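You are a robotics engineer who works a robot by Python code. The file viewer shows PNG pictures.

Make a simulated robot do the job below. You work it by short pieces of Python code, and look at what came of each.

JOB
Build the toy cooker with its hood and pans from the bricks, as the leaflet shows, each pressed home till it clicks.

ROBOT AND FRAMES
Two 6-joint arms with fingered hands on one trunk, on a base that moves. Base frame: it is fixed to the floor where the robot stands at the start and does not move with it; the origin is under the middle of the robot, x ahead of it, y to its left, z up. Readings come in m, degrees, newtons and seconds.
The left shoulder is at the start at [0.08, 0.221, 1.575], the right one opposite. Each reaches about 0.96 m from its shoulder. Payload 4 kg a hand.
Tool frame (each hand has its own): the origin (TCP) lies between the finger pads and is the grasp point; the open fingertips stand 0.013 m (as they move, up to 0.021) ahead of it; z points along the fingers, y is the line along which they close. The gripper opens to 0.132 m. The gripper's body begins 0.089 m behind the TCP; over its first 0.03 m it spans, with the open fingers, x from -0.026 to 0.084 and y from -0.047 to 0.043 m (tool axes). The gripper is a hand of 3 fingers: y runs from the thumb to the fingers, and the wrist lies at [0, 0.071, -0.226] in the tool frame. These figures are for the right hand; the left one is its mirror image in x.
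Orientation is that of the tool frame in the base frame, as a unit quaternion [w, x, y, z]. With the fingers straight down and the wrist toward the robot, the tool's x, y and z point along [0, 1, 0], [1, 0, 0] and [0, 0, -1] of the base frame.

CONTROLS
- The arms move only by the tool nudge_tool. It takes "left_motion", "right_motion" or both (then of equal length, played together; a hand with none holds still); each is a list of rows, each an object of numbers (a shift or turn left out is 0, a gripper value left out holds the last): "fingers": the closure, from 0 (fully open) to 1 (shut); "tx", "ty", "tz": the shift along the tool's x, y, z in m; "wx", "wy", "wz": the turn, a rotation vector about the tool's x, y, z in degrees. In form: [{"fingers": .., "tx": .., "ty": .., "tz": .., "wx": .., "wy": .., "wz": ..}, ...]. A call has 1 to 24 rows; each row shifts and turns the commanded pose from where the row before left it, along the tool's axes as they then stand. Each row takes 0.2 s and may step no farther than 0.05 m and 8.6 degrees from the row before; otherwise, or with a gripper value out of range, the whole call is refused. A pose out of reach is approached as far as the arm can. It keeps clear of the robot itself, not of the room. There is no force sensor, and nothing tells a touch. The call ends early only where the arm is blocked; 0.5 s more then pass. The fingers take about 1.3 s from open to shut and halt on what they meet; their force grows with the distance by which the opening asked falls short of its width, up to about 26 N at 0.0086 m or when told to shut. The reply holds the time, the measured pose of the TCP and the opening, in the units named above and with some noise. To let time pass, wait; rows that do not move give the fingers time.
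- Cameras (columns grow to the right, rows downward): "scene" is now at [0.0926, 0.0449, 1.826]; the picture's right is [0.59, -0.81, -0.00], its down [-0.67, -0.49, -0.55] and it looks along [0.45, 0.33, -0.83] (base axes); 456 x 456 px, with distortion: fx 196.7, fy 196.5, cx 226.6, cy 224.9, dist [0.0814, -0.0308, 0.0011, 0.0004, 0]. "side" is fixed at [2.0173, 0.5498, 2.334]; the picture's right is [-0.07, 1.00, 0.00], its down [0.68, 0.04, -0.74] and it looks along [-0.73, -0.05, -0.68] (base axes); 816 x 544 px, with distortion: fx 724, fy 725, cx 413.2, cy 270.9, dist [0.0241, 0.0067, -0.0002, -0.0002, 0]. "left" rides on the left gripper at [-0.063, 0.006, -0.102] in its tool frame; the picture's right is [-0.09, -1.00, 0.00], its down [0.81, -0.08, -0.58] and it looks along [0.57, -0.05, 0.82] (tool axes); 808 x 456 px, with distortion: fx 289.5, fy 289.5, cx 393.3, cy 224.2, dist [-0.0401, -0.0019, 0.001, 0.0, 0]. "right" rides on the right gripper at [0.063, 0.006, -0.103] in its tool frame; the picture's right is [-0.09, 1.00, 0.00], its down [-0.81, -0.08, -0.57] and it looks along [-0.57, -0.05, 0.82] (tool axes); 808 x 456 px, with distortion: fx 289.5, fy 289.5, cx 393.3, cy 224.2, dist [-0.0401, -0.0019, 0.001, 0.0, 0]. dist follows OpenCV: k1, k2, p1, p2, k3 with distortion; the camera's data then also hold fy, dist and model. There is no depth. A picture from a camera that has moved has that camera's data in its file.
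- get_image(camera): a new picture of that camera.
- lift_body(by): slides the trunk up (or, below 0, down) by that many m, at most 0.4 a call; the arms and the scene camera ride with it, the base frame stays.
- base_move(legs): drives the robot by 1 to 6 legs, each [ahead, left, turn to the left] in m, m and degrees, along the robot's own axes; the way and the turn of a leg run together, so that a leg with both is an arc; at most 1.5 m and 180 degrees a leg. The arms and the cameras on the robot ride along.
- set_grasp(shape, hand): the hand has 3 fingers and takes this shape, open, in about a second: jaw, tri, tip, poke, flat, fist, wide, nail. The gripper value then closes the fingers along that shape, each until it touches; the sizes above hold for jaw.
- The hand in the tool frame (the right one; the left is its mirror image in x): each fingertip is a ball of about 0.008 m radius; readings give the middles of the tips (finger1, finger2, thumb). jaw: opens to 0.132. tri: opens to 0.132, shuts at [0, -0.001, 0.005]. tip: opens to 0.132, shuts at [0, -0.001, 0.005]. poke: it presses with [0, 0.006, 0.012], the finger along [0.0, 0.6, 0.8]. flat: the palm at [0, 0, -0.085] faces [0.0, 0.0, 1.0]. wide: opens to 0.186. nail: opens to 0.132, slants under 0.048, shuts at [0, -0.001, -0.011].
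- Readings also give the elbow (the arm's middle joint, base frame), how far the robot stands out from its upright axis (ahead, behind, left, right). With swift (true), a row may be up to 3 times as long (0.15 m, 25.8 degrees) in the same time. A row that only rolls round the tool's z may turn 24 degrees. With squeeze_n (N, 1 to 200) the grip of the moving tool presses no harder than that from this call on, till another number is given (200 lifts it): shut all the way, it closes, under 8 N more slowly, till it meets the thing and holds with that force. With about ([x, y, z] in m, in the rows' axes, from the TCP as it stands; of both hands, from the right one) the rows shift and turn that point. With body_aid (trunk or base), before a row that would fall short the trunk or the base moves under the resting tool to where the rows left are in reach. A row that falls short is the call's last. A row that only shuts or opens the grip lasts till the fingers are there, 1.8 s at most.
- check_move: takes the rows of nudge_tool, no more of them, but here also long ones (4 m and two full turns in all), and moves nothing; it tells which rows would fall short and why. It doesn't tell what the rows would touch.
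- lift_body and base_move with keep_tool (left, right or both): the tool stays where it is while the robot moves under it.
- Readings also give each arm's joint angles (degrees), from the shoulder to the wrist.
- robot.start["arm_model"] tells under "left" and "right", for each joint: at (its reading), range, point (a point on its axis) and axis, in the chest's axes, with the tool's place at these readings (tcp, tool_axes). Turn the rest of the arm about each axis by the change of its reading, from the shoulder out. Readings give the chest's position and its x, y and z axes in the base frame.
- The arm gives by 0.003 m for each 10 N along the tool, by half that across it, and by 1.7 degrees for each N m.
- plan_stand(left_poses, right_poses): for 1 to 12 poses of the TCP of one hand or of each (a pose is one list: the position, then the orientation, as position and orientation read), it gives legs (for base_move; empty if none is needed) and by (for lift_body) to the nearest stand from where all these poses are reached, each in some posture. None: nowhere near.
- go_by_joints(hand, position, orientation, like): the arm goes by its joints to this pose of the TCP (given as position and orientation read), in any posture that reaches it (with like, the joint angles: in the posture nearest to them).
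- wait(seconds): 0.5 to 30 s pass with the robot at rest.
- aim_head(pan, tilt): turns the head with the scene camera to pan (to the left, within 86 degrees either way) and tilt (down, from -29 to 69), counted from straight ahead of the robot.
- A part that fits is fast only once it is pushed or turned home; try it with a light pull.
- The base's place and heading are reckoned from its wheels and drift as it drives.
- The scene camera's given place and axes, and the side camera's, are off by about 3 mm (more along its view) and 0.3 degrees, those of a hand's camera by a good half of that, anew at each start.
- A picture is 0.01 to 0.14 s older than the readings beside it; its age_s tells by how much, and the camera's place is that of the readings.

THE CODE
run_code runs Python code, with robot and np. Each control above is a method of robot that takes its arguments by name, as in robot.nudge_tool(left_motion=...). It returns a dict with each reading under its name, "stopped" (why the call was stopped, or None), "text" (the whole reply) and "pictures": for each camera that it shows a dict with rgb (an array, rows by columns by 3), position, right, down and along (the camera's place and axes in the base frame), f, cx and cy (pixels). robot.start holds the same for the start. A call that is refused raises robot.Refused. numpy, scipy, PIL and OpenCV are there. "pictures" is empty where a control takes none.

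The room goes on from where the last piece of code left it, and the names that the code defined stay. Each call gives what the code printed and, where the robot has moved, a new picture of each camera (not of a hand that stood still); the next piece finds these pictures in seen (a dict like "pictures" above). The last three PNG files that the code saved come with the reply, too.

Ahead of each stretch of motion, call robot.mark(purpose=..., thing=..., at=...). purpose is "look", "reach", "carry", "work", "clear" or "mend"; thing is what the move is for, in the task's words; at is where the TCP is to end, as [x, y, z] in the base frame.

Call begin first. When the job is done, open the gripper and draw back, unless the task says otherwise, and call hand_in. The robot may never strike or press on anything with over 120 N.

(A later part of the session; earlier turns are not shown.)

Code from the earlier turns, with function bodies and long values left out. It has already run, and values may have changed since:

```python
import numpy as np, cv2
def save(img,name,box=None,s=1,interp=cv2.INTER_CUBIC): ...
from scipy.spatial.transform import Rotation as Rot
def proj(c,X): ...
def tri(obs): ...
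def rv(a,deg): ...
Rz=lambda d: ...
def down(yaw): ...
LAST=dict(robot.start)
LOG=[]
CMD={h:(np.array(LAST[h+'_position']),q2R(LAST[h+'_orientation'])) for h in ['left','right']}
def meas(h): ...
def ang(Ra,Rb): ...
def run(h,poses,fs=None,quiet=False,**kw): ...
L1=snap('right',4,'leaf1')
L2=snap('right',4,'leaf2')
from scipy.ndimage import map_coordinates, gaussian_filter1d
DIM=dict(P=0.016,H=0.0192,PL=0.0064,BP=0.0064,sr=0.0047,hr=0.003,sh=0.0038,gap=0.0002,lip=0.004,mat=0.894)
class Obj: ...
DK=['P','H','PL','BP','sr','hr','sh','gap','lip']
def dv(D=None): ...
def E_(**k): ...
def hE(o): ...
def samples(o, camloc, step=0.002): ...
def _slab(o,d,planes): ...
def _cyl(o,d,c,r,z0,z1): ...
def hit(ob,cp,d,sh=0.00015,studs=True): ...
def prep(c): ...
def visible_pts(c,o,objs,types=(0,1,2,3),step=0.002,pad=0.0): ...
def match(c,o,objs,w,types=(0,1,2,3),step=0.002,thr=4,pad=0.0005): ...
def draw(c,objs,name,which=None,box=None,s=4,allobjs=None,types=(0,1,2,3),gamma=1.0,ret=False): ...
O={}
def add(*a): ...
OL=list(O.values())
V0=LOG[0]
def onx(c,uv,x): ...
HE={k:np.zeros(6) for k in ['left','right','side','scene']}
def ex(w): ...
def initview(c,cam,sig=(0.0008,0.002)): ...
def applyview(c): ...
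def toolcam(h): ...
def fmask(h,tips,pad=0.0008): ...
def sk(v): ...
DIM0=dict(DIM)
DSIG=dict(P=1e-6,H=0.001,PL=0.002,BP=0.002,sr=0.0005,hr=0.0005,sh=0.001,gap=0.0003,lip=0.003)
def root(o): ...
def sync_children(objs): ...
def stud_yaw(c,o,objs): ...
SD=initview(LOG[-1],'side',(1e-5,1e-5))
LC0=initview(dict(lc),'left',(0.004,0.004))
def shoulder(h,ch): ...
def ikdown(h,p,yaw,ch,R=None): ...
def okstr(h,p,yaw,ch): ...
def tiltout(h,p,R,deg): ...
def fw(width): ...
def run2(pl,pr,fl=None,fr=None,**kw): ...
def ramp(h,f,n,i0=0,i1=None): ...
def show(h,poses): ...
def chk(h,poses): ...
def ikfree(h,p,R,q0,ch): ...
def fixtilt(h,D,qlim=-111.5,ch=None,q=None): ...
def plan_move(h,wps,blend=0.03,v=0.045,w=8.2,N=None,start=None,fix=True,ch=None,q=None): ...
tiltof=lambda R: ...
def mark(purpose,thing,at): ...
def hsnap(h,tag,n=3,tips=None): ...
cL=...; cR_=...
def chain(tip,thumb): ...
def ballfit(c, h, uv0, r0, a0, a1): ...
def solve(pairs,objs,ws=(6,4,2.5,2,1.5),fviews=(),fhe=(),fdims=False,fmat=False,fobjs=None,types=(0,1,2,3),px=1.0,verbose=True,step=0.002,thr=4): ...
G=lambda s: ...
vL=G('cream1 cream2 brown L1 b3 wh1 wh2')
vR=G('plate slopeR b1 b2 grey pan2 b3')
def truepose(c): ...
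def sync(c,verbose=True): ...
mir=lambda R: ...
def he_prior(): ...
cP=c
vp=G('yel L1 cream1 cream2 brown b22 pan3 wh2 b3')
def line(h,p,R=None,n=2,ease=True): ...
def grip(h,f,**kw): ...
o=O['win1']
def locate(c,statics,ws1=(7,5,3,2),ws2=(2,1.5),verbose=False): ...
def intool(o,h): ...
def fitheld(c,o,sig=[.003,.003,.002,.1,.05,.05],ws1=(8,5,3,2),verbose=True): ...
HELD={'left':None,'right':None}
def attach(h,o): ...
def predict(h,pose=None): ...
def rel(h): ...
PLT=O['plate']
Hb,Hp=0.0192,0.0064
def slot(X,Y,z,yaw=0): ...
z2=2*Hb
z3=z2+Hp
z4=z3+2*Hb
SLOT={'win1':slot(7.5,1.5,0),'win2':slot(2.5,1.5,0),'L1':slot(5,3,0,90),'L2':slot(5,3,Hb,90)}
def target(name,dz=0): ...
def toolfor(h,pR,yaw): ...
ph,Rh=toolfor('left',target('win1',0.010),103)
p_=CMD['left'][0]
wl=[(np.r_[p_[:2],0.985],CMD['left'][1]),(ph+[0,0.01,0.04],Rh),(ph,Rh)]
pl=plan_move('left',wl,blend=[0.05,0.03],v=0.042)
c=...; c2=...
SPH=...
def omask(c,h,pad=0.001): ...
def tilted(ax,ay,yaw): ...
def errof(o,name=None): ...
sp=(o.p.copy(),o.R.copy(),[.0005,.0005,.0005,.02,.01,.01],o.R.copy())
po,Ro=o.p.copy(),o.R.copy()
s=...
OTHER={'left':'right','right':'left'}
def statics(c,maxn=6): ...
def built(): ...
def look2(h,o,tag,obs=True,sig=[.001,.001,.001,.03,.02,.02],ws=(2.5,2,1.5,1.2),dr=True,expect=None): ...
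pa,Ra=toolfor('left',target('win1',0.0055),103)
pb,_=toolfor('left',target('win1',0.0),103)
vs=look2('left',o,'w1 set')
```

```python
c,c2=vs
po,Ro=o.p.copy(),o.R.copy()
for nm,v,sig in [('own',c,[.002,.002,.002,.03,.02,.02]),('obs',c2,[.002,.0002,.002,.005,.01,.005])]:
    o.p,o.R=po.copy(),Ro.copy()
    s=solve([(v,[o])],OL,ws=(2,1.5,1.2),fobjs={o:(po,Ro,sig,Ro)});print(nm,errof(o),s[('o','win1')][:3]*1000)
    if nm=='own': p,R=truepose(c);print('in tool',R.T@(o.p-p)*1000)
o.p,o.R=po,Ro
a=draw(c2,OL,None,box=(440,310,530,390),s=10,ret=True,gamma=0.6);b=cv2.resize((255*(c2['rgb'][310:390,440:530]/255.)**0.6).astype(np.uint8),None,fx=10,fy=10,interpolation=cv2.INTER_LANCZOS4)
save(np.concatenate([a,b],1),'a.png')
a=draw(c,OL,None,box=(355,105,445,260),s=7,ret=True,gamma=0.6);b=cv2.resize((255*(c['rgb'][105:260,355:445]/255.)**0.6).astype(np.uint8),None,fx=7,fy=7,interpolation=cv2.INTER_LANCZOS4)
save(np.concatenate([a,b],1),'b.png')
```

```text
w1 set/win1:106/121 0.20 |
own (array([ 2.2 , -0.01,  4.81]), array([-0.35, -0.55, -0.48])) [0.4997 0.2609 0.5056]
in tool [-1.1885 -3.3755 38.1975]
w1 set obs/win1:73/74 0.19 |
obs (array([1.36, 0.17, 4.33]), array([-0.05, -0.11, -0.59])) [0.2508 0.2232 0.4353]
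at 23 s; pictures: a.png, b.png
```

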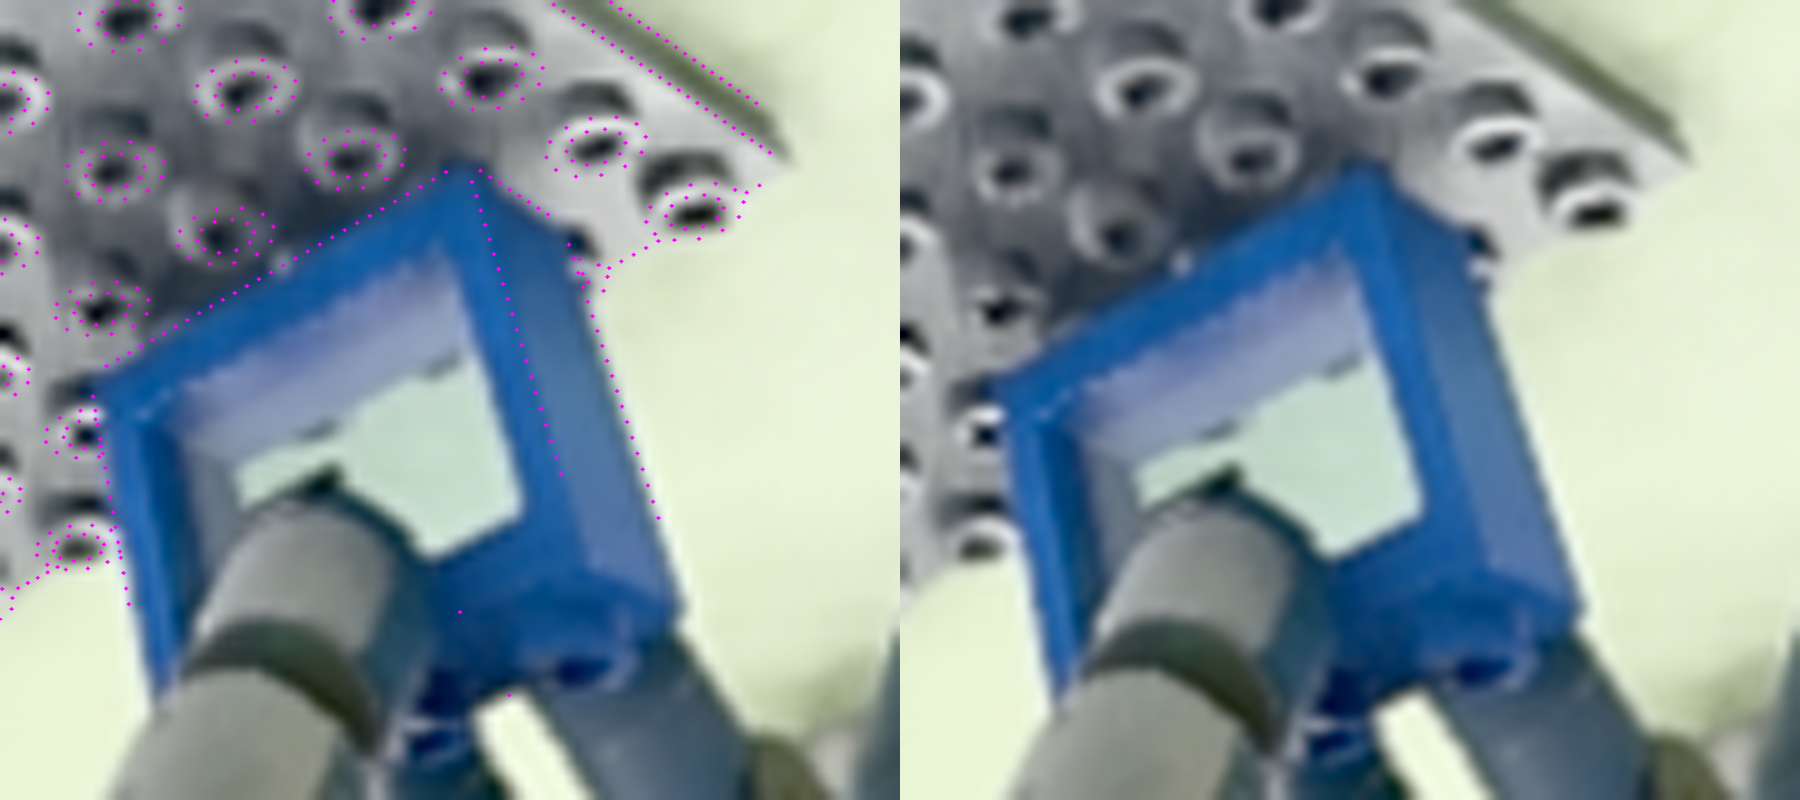

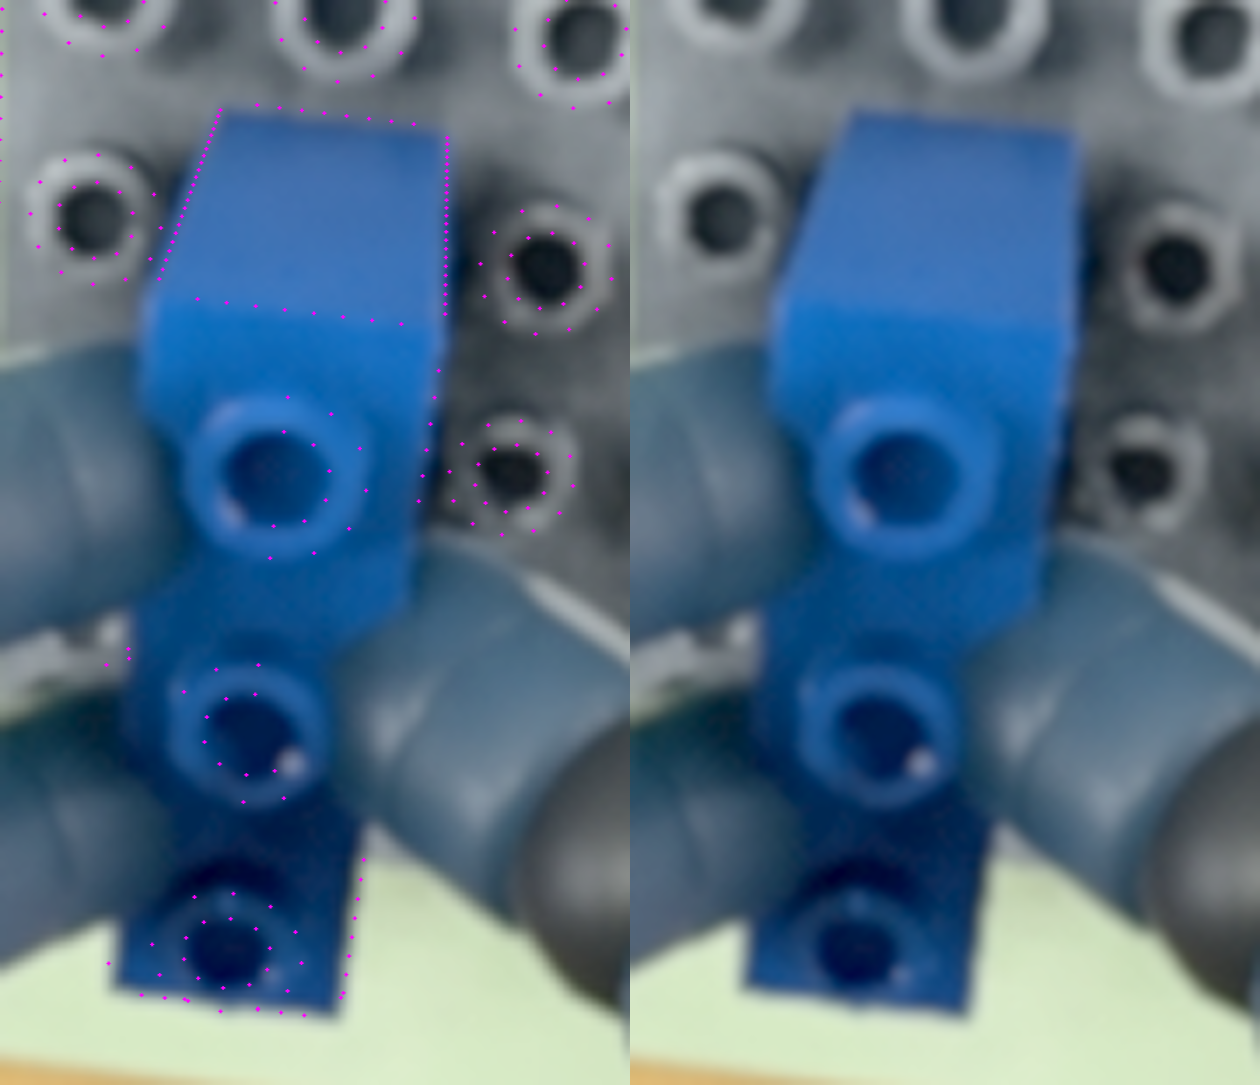

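```python
GAM={'left':1.0,'right':1.0,'side':1.0,'scene':1.0}
def prep(c):
    g=GAM[c.get('cam','side')]
    if c.get('fg')!=g: c['f32']=(255*(c['rgb'].astype(np.float32)/255)**g);c['fg']=g
    return c['f32']
def edge_bias(c,o,types):
    # signed outward residual (px) of silhouette / hole edges
    m=match(c,o,OL,1.5,types,thr=6)
    X=(m['C']@dv())@o.R.T+o.p;uv=proj(c,X)
    k='gap' if 0 in types else ('hr' if 2 in types else 'sr');d=dv();d[DK.index(k)]+=(-1e-4 if k=='gap' else 1e-4)
    J=((proj(c,(m['C']@d)@o.R.T+o.p)-uv)*m['n']).sum(1);r=((m['q']-uv)*m['n']).sum(1);ok=np.abs(J)>0.5*np.median(np.abs(J))
    return np.median(r[ok]*np.sign(J[ok])),np.median(r[ok]/J[ok])*0.1
for g in [1.0,1.6,2.2]:
    GAM['left']=GAM['right']=g;out=[]
    for v,n in [(cP,'brown'),(cL,'yel'),(cP,'L1'),(c,'slopeR'),(c,'wh1'),(c,'plate'),(V0,'b3'),(L1,'b4'),(L1,'wh2'),(V0,'wh1'),(V0,'grey'),(L1,'cream1')]:
        out.append('%s/%s %.2f,%.2f h%.2f'%(v['cam'][0],n,*edge_bias(v,O[n],(0,3)),edge_bias(v,O[n],(2,))[1]))
    print(g,' | '.join(out))
# one clean edge profile in each camera
for v,(a,b) in [(cP,((60,20),(70,45))),(V0,((325,95),(345,110)))]:
    t=np.linspace(0,1,26)[:,None];g_=(np.array(a)*(1-t)+np.array(b)*t).round().astype(int);print(v['rgb'][g_[:,1],g_[:,0]].T)
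```

```text
1.0 l/brown -0.28,-0.13 h-0.10 | l/yel -0.20,-0.09 h0.03 | l/L1 -0.25,-0.19 h-0.29 | l/slopeR -0.24,-0.13 h-0.13 | l/wh1 0.09,0.05 h-0.09 | l/plate 0.01,0.01 h-0.02 | r/b3 -0.06,-0.03 h0.14 | r/b4 -0.12,-0.08 h0.16 | r/wh2 0.26,0.14 h0.09 | r/wh1 0.01,0.00 h0.04 | r/grey -0.05,-0.04 h0.08 | r/cream1 -0.17,-0.08 h0.11
1.6 l/brown -0.09,-0.04 h0.04 | l/yel -0.08,-0.04 h0.12 | l/L1 0.02,0.02 h-0.21 | l/slopeR -0.02,-0.01 h-0.01 | l/wh1 0.06,0.03 h0.06 | l/plate 0.01,0.01 h0.15 | r/b3 0.10,0.06 h0.19 | r/b4 -0.06,-0.04 h0.21 | r/wh2 0.18,0.11 h0.12 | r/wh1 -0.01,-0.01 h0.09 | r/grey -0.08,-0.07 h0.19 | r/cream1 -0.22,-0.10 h0.16
2.2 l/brown -0.04,-0.02 h0.14 | l/yel -0.15,-0.07 h0.21 | l/L1 0.23,0.21 h-0.15 | l/slopeR 0.08,0.04 h0.10 | l/wh1 0.02,0.01 h0.16 | l/plate -0.06,-0.03 h0.26 | r/b3 0.19,0.11 h0.24 | r/b4 0.00,0.00 h0.26 | r/wh2 0.12,0.07 h0.16 | r/wh1 -0.05,-0.03 h0.15 | r/grey -0.06,-0.05 h0.26 | r/cream1 -0.29,-0.14 h0.19
[[205 206 205 203 201 198 195 193 191 188 184 178 176 176 160 134 116 112 108 107 105 102  92  80  68  64]
 [233 234 233 231 228 226 223 221 219 216 211 204 198 192 158 115  82  69  64  63  62  62  56  47  38  36]
 [178 179 177 176 174 172 169 167 165 162 158 152 148 145 119  80  49  36  29  27  24  23  17   9   3   4]]
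[[155 153 151 148 143 139 134 133 132 130 126 122 119 119 118 114  68  26  13   7   1  18  42  26  15  18]
 [173 171 168 165 160 156 150 149 148 146 143 139 136 135 135 134 100  67  61  60  61  87 114  96  82  75]
 [131 129 127 124 119 116 111 110 110 108 106 102  99  98  98 116 132 130 139 148 149 172 198 186 174 165]]
at 23 s; pictures: none, as the robot has not moved
```

```python
def prep(c):
    if c.get('fg')!='both': a=c['rgb'].astype(np.float32);c['f32']=a;c['lin']=(255*(a/255)**1.8).astype(np.float32);c['fg']='both'
    return c['f32']
def match(c,o,objs,w,types=(0,1,2,3),step=0.002,thr=4,pad=0.0005):
    C,T,Y,X,uv=visible_pts(c,o,objs,types,step,pad)
    if len(X)==0: return None
    t=proj(c,X+(T@o.R.T)*1e-4)-uv;tl=np.linalg.norm(t,axis=1);t/=tl[:,None]+1e-12;n=np.c_[-t[:,1],t[:,0]]
    s=np.arange(-w-2,w+2.01,0.25);prep(c);GG=[]
    for im in (c['f32'],c['lin']):
        prof=0
        for k in(-0.7,0,0.7):
            g=(uv[:,None,:]+s[None,:,None]*n[:,None,:]+k*t[:,None,:]).astype(np.float32)
            prof=prof+cv2.remap(im,g[...,0],g[...,1],cv2.INTER_CUBIC,borderMode=cv2.BORDER_REPLICATE)/3
        GG.append(np.linalg.norm(gaussian_filter1d(prof,2.0,axis=1,order=1,mode='nearest'),axis=2)*4)
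    G_,GL=GG
    pk=np.zeros_like(G_);pk[:,1:-1]=np.where((G_[:,1:-1]>=G_[:,:-2])&(G_[:,1:-1]>G_[:,2:]),G_[:,1:-1],0)
    pk[:,np.abs(s)>w+0.26]=0
    i=np.argmax(np.sqrt(pk)*np.exp(-0.5*(s/(0.8*w))**2),axis=1);ar=np.arange(len(i));g=pk[ar,i];i=np.clip(i,4,len(s)-5)
    for _ in range(3): i=i+np.where(GL[ar,i+1]>GL[ar,i],1,np.where(GL[ar,i-1]>GL[ar,i],-1,0))
    a,b,cc=GL[ar,i-1],GL[ar,i],GL[ar,i+1];off=s[i]+0.25*np.clip(0.5*(a-cc)/np.where(np.abs(a-2*b+cc)>1e-9,a-2*b+cc,-1),-1,1)
    m=g>thr
    return dict(C=C[m],Y=Y[m],n=n[m],q=(uv+off[:,None]*n)[m],w=np.clip(g[m]/25,0.2,1)**0.5*np.array([1,0.6,0.7,0.6])[Y[m]],tot=len(X))
# dims again from the close views
cl_=[v for v in LOG if v.get('tag')=='w1 lifted'][0]
sv=(o.p.copy(),o.R.copy());DIM0.update(DIM);DSIG.update(PL=1e-6,BP=1e-6)
PR2=[(V0,G('wh1 b3 wh2 grey b2 plate pan1 pan2 b1 slopeR')),(L1,G('cream1 pan3 wh2 b4 b3 red grey')),(L2,G('pan3 b4 red')),(cR_,vR),(cL,vL+G('yel')),(cP,vp),(LC0,G('cream2 win2 L1 L2 b22 brown cream1')),(SD,G('cream2 win2 L1 L2 b22 yel brown slopeL wh1 b3 wh2 grey b2 plate b1 slopeR')),(c,G('plate slopeR wh1 b1')),(c2,G('plate slopeR b1 b2'))]
for v in (V0,cR_,cL,cP,SD,LC0): v['objs']=[x for x in OL if x is not o]
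FV2=[V0,L1,L2,cR_,cL,cP,LC0,c,c2]
s=solve(PR2,OL,ws=(2,1.5,1.2),fviews=FV2,fhe=['right','left','side'],fmat=True,fdims=True,fobjs={x:None for x in OL if x is not o},verbose=False)
print({k:round(float(v)*1000,2) for k,v in DIM.items()});print({k:(v*1000).round(1) for k,v in HE.items()});print([(c_['dl']*1000).round(1) for c_ in FV2])
for nm,vv,sig in [('own',[c],[.002,.002,.002,.03,.02,.02]),('obs',[c2],[.002,.0002,.002,.005,.01,.005]),('both',[c,c2],[.002,.002,.002,.03,.02,.02])]:
    o.p,o.R=sv[0].copy(),sv[1].copy()
    s=solve([(v,[o]) for v in vv],OL,ws=(2,1.5,1.2),fobjs={o:(sv[0],sv[1],sig,Ro)});p,R=truepose(c);print(nm,errof(o),s[('o','win1')][:3]*1000,'in tool',R.T@(o.p-p)*1000)
sv=(o.p.copy(),o.R.copy());applyview(cl_);predict('left',truepose(cl_));fitheld(cl_,o,ws1=(2.5,2));p,R=truepose(cl_);print('lifted in tool',R.T@(o.p-p)*1000);o.p,o.R=sv
```

```text
{'P': 16.0, 'H': 19.2, 'PL': 6.4, 'BP': 6.4, 'sr': 4.65, 'hr': 2.82, 'sh': 4.2, 'gap': 0.24, 'lip': 7.19, 'mat': 891.27}
{'left': array([ 0.4,  0.4,  0.9, -0.9,  5.7,  1.3]), 'right': array([ 0.9,  0. , -1.5, -0.7,  3.9,  0.7]), 'side': array([-0.9, -1.5,  0.5, -3.5,  1.5,  0.9]), 'scene': array([0., 0., 0., 0., 0., 0.])}
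[array([-0.3, -0.4, -0.3, -0.2,  0.2,  0.3]), array([ 0.4,  0.3,  0.9, -0.3,  1.5,  0.2]), array([-0.2,  0.4, -0.7, -0.1, -0.7, -0.5]), array([ 0.1, -0. ,  0.3,  0.2,  0.7,  0.4]), array([ 0.1, -1.2, -0.4,  0.1,  1.2,  0. ]), array([-0.2,  0.9,  0.6,  0.1,  0.7, -0.5]), array([ 0.4, -0.9, -1.8, -0.9, -0.3,  1.4]), array([-0.5,  0.1, -0.4, -0.1,  0.1,  0.7]), array([-0.2, -0.2, -0.3,  0.1, -0.3, -0.2])]
w1 set/win1:116/121 0.17 |
own (array([1.19, 0.03, 4.06]), array([-0.22,  0.19, -0.29])) [0.377  0.2118 0.4377] in tool [-0.1837 -3.211  38.938 ]
w1 set obs/win1:73/74 0.23 |
obs (array([1.31, 0.25, 4.4 ]), array([-0.05, -0.06, -0.62])) [0.2513 0.2234 0.4515] in tool [-0.3025 -2.9635 38.6149]
w1 set/win1:116/122 0.18 | w1 set obs/win1:73/74 0.28 |
both (array([1.19, 0.09, 4.13]), array([-0.14,  0.26, -0.33])) [0.2072 0.2009 0.2715] in tool [-0.176  -3.1462 38.8659]
w1 lifted/win1:117/118 0.10 |
lifted in tool [ 0.1001 -3.4266 40.741 ]
at 23 s; pictures: none, as the robot has not moved
```

```python
def nud(h,d,R=None): return (CMD[h][0]+PLT.R@(np.array(d)/1000.),CMD[h][1] if R is None else R)
mark('mend','first window brick: line it up with the studs',nud('left',[-1.2,-0.1,1.2])[0])
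a=nud('left',[-1.2,-0.1,1.4])
run('left',[a,a,a])
attach_true=lambda h,o,c: HELD.__setitem__(h,(o,truepose(c)[1].T@(o.p-truepose(c)[0]),truepose(c)[1].T@o.R))
attach_true('left',o,c)
vs=look2('left',o,'w1 slid');print(LAST['left_fingertips'])
```

```text
left t=23.8 pos [0.5977 0.1709 0.94  ] err mm [-0.3 -0.4  0.1] rot err [ 0.3  -0.27 -0.15] grip 0.0014 q [-42.4, 17.8, 0.0, 69.0, 27.9, -63.8, 125.7] chest z 1.5748 stopped None
w1 slid/win1:112/119 0.16 | w1 slid/plate:705/715 0.24 | w1 slid obs/win1:74/75 0.28 | w1 slid obs/plate:1436/1450 0.24 |
ERR (array([-0.15,  0.1 ,  3.33]), array([-0.43, -0.44, -0.2 ])) sd [0.22 0.21 0.27] | plate [0.6433 0.1575 0.8913] 12.92 | tool-cmd (plate axes) [0.02 0.55 0.22] in tool [-0.76 -3.34 39.02]
[[-0.0119, 0.0091, 0.006], [0.0117, 0.0101, 0.0056], [-0.0001, -0.0109, 0.0037]]
at 24 s; pictures: scene, side, a.png
```

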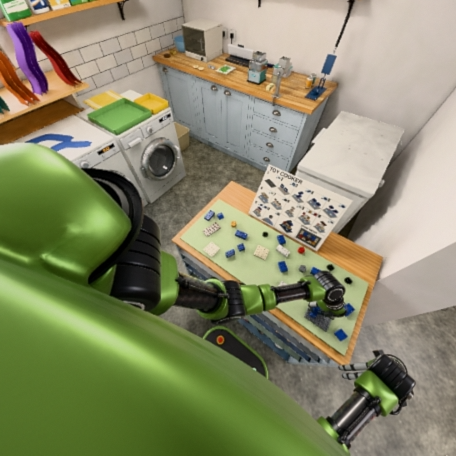

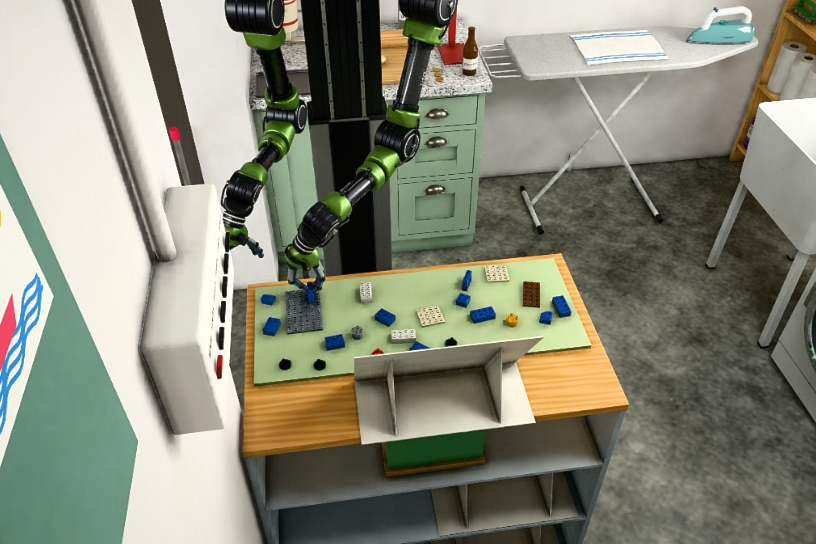

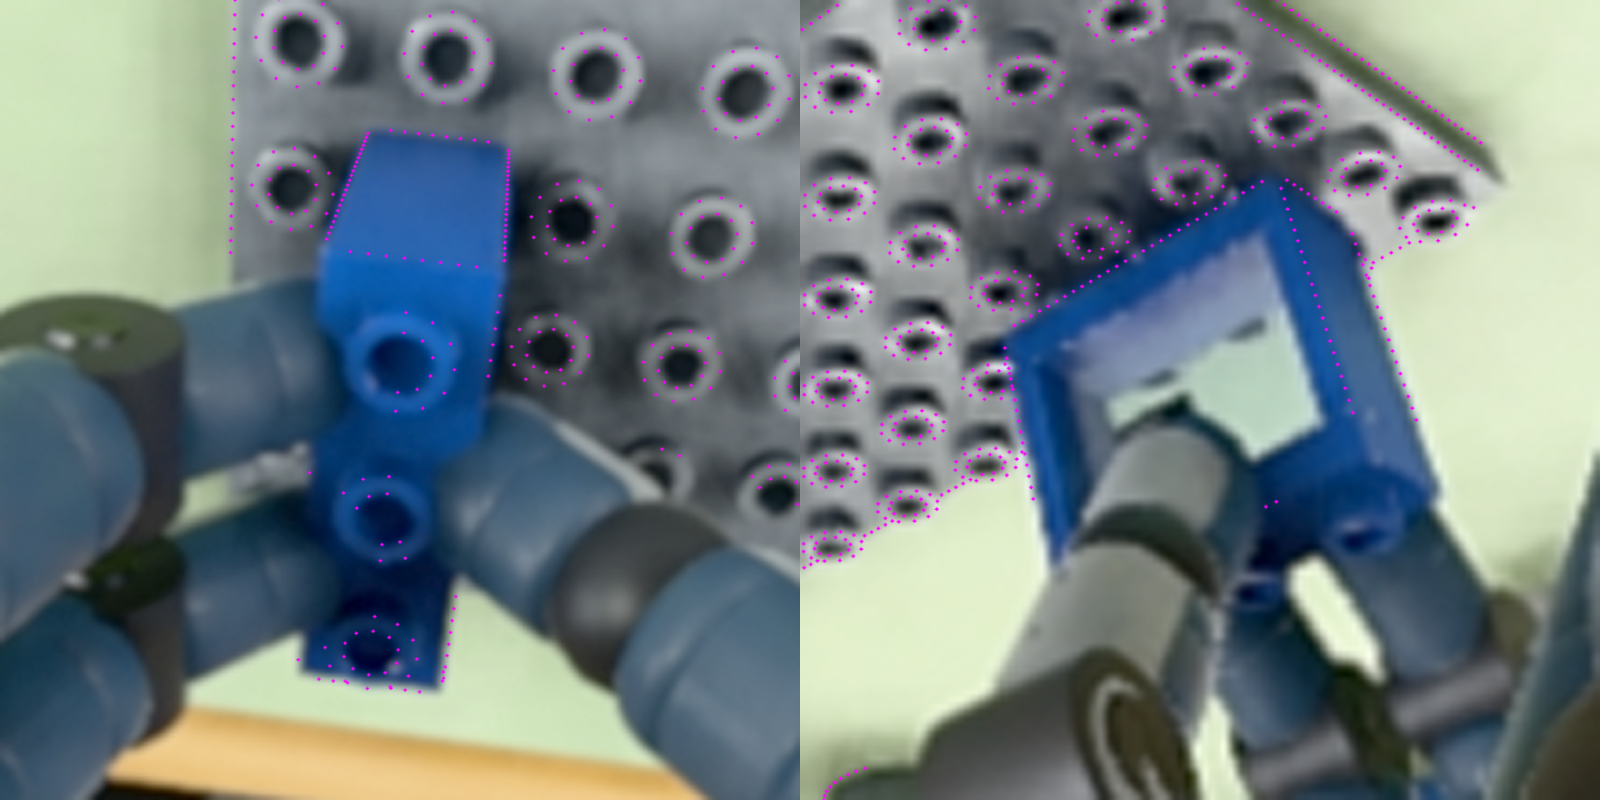

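```python
attach_true('left',o,vs[0])
mark('work','first window brick: press home',nud('left',[0,0,-3.3])[0])
run('left',[nud('left',[0,0,-2.5]),nud('left',[0,0,-5]),nud('left',[0,0,-6.5]),nud('left',[0,0,-6.5])],[1.0]*4,squeeze_n=200)
vs=look2('left',o,'w1 press',sig=[.001,.001,.002,.03,.02,.02],ws=(4,2.5,1.5,1.2));print(LAST['left_fingertips'])
```

```text
left t=25.1 pos [0.5979 0.1727 0.9347] err mm [-0.1  1.4  1.3] rot err [ 0.3  -0.27 -0.15] grip 0.0005 q [-42.3, 18.0, 0.0, 67.6, 28.2, -62.8, 125.1] chest z 1.5748 stopped None
w1 press/win1:29/60 0.27 | w1 press/plate:389/731 0.68 | w1 press obs/win1:45/45 0.32 | w1 press obs/plate:1208/1451 0.70 |
ERR (array([-0.08, -0.06, -2.99]), array([-0.29, -0.98,  0.05])) sd [0.43 0.48 1.2 ] | plate [0.6434 0.1572 0.8913] 13.03 | tool-cmd (plate axes) [0.67 0.41 0.64] in tool [-0.27 -3.76 39.23]
[[-0.0122, 0.0039, 0.004], [0.0124, 0.0028, 0.0038], [0.0001, -0.0026, -0.0006]]
at 25 s; pictures: scene, left, side, a.png
```

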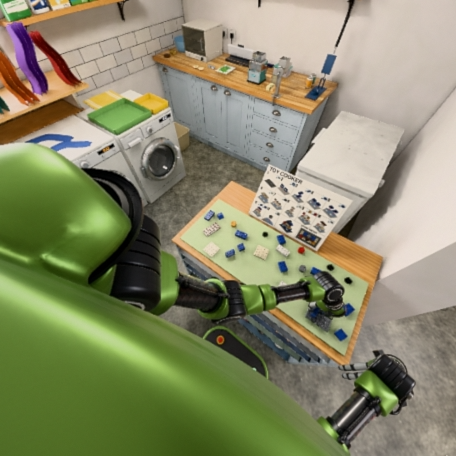

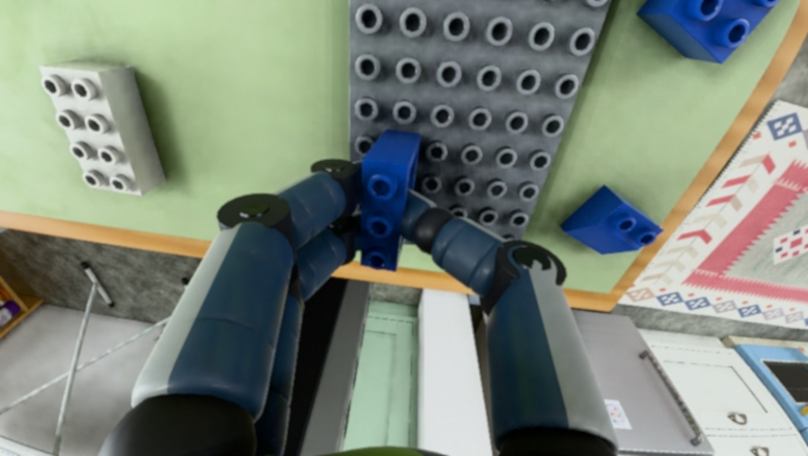

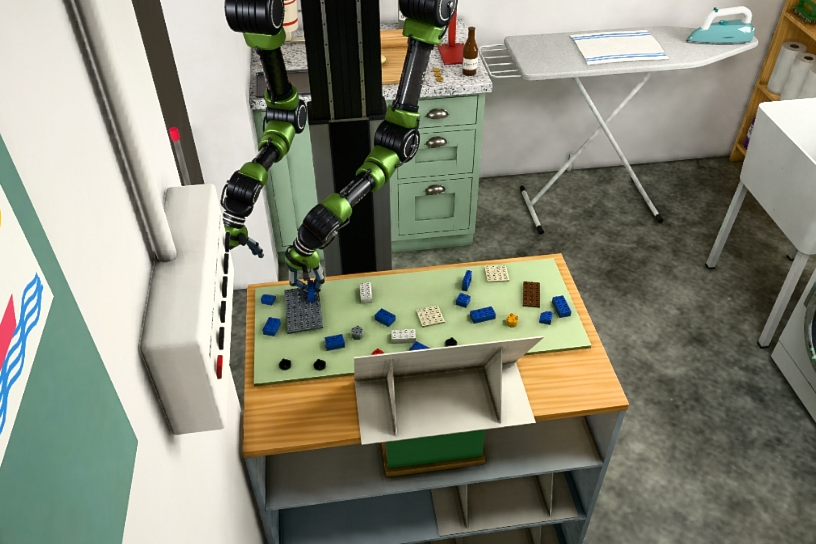

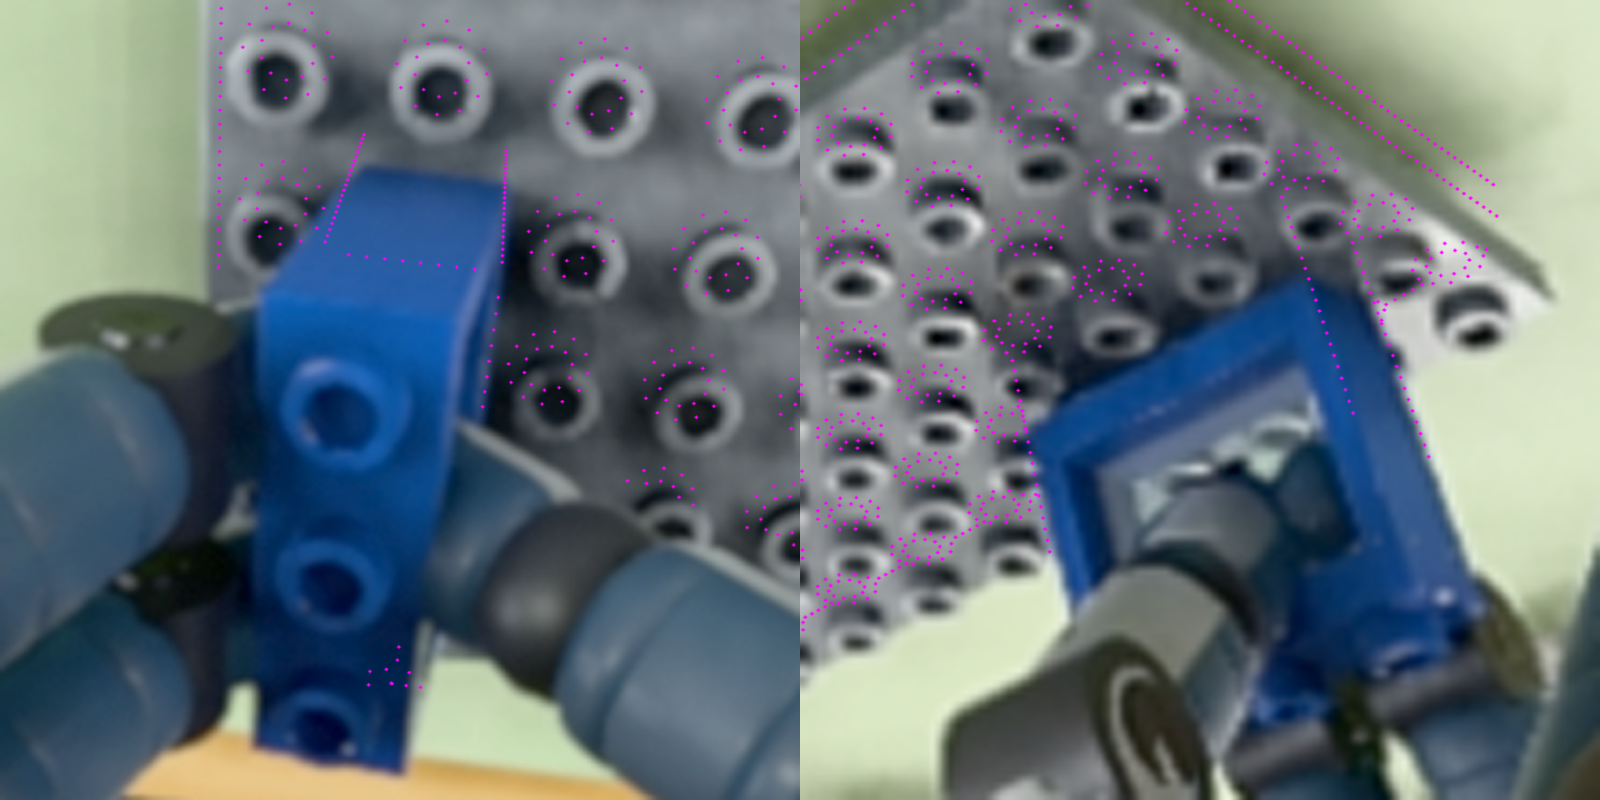

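```python
c,c2=vs
def build(o):
    lp,lR=SLOT[o.name];o.parent=PLT;o.lp=lp;o.lR=lR;o.state='built';sync_children([o])
build(o);HELD['left']=None
for v in vs: v['dl'][:]=0
locate(c,G('slopeR wh1 b1'),verbose=True);locate(c2,G('slopeR b1 b2 grey pan2'),verbose=True)
P0=(PLT.p.copy(),PLT.R.copy())
X,res=tri([(c,(380,184)),(c2,(498.5,393.5))]) ;print(X,res)
best=None
for lift in [0.003,0.006,0.009]:
  for rx in [-4,0,4]:
    for ry in [0,3]:
        PLT.R=P0[1]@rv([1,0,0],rx)@rv([0,1,0],ry+1e-9);PLT.p=P0[0]+[0,0,lift];sync_children(OL)
        sp=(PLT.p.copy(),PLT.R.copy(),[.005,.005,.005,.1,.1,.05],P0[1])
        solve([(v,[PLT,o]) for v in vs],OL,ws=(8,5,3),fobjs={PLT:sp},types=(0,3),verbose=False,step=0.004)
        sc_=sum((m['w']**2).sum() for m in [match(v,x,OL,1.0) for v in vs for x in (PLT,o)] if m)
        if best is None or sc_>best[0]: best=(sc_,PLT.p.copy(),PLT.R.copy())
PLT.p,PLT.R=best[1:];sync_children(OL)
solve([(v,[PLT,o]) for v in vs],OL,ws=(3,2,1.5),fobjs={PLT:(PLT.p.copy(),PLT.R.copy(),[.005,.005,.005,.1,.1,.05],P0[1])})
print(P0[1].T@(PLT.p-P0[0])*1000,np.degrees(Rot.from_matrix(P0[1].T@PLT.R).as_rotvec()))
print('corner heights',[(PLT.p+PLT.R@np.array([a,b,0]))[2]-DIM['mat'] for a in(-.08,.08) for b in (-.048,.048)])
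draw(c,OL,'a.png',box=(300,0,680,290),s=4);draw(c2,OL,'b.png',box=(330,260,550,420),s=7)
```

```text
w1 press/slopeR:158/169 0.28 | w1 press/wh1:309/327 0.22 | w1 press/b1:100/100 0.33 |
w1 press obs/slopeR:161/163 0.19 | w1 press obs/b1:252/255 0.24 | w1 press obs/b2:247/251 0.23 | w1 press obs/grey:76/76 0.29 | w1 press obs/pan2:145/152 0.33 |
[0.6021 0.1835 0.9452] [0.0101, 0.0101]
w1 press/plate:694/701 0.27 | w1 press/win1:36/82 1.08 | w1 press obs/plate:1410/1417 0.27 | w1 press obs/win1:32/33 0.75 |
[-0.4715  0.3672  7.0513] [3.3107 1.5936 0.7475]
corner heights [np.float64(0.00646423329809076), np.float64(0.012024899969717673), np.float64(0.0020773681442081138), np.float64(0.007638034815835026)]
at 25 s; pictures: a.png, b.png
```

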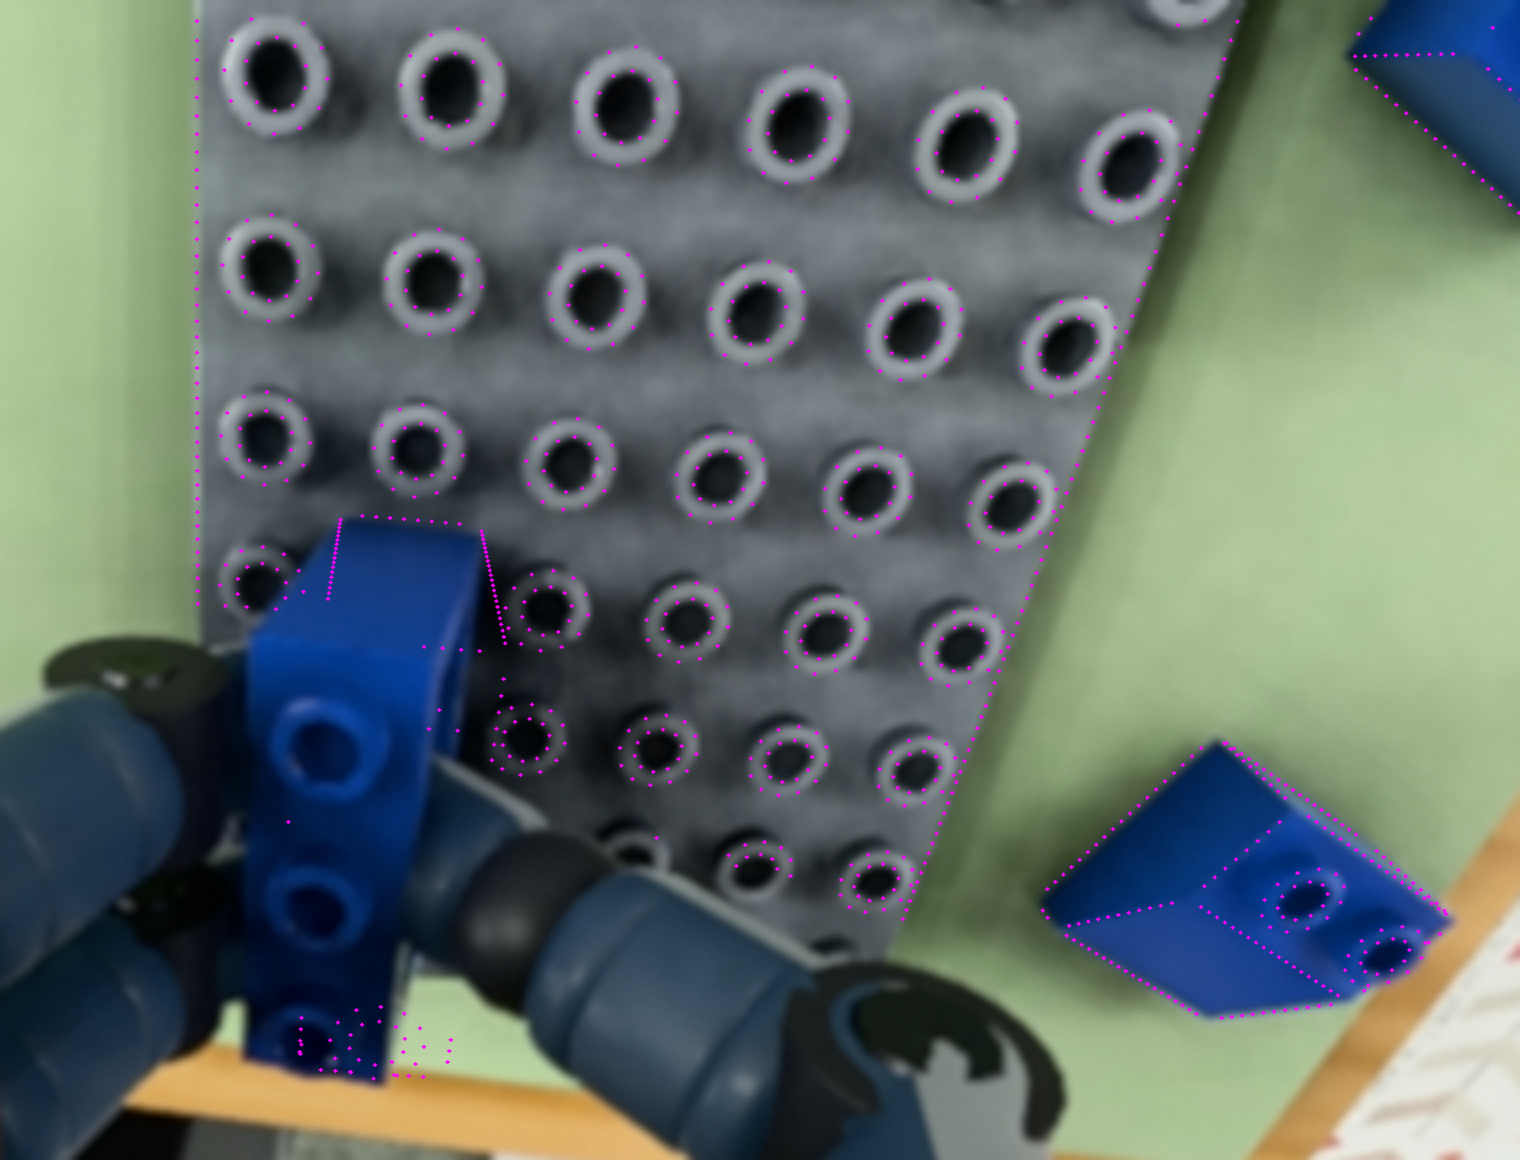

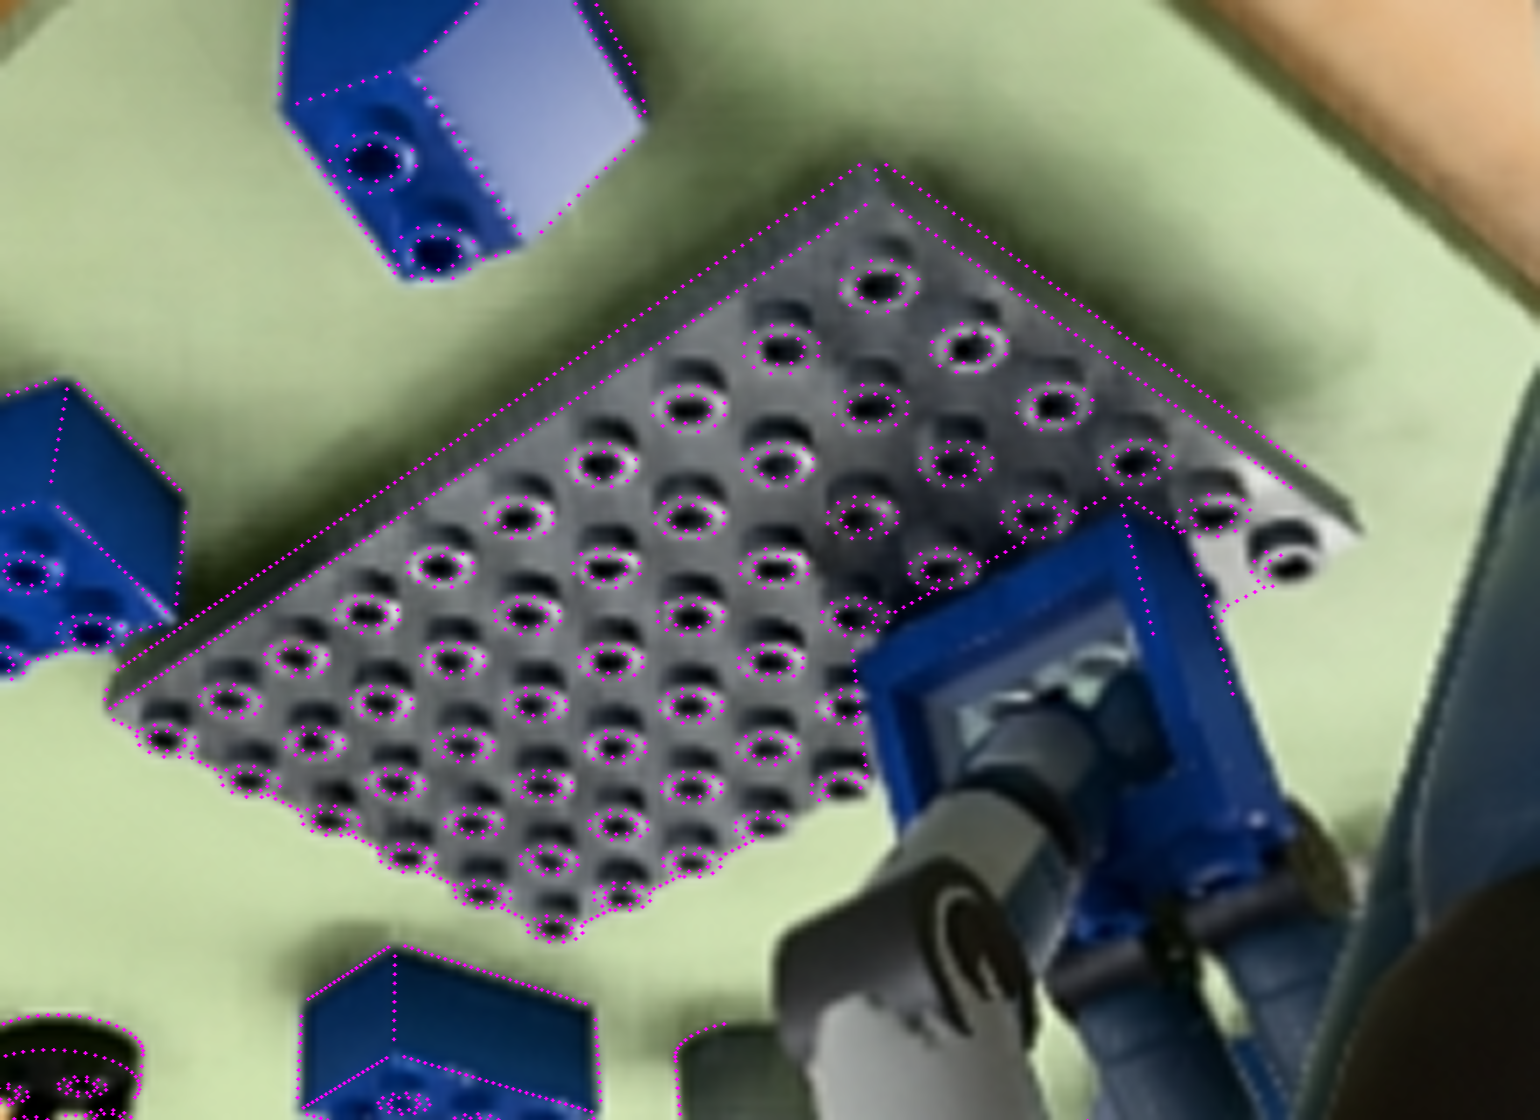

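```python
o.parent=None;o.state='loose'
o.R=PLT.R@rv([1,0,0],-10);o.p=target('win1',0.0015)[0]
for v in vs: v['mask_']=v['mask'];
m=c['mask'].copy();m[120:275,362:400]=False;c['mask']=m
sp=(o.p.copy(),o.R.copy(),[.002,.002,.002,.1,.05,.05],o.R.copy())
solve([(v,[o]) for v in vs],OL,ws=(6,4,3,2),fobjs={o:sp},types=(0,3));solve([(v,[o]) for v in vs],OL,ws=(2,1.5),fobjs={o:sp})
print(errof(o));p,R=truepose(c)
print('tips in window frame',[(o.R.T@(p+R@np.array(t)-o.p)*1000).round(1) for t in LAST['left_fingertips']])
print('tool z in window frame',o.R.T@R[:,2])
draw(c,OL,'a.png',box=(300,100,500,290),s=6,gamma=0.7);draw(c2,OL,'b.png',box=(430,300,550,420),s=9,gamma=0.7)
```

```text
w1 press/win1:91/93 0.25 | w1 press obs/win1:57/57 0.34 |
w1 press/win1:147/158 0.24 | w1 press obs/win1:57/57 0.33 |
(array([-0.21, -0.24,  1.28]), array([-9.67,  0.01, -0.2 ]))
tips in window frame [array([12.1,  2.9, 22.7]), array([-12.5,   2.2,  22.1]), array([-0.4, -4.2, 25.7])]
tool z in window frame [ 0.028   0.1932 -0.9808]
at 25 s; pictures: a.png, b.png
```

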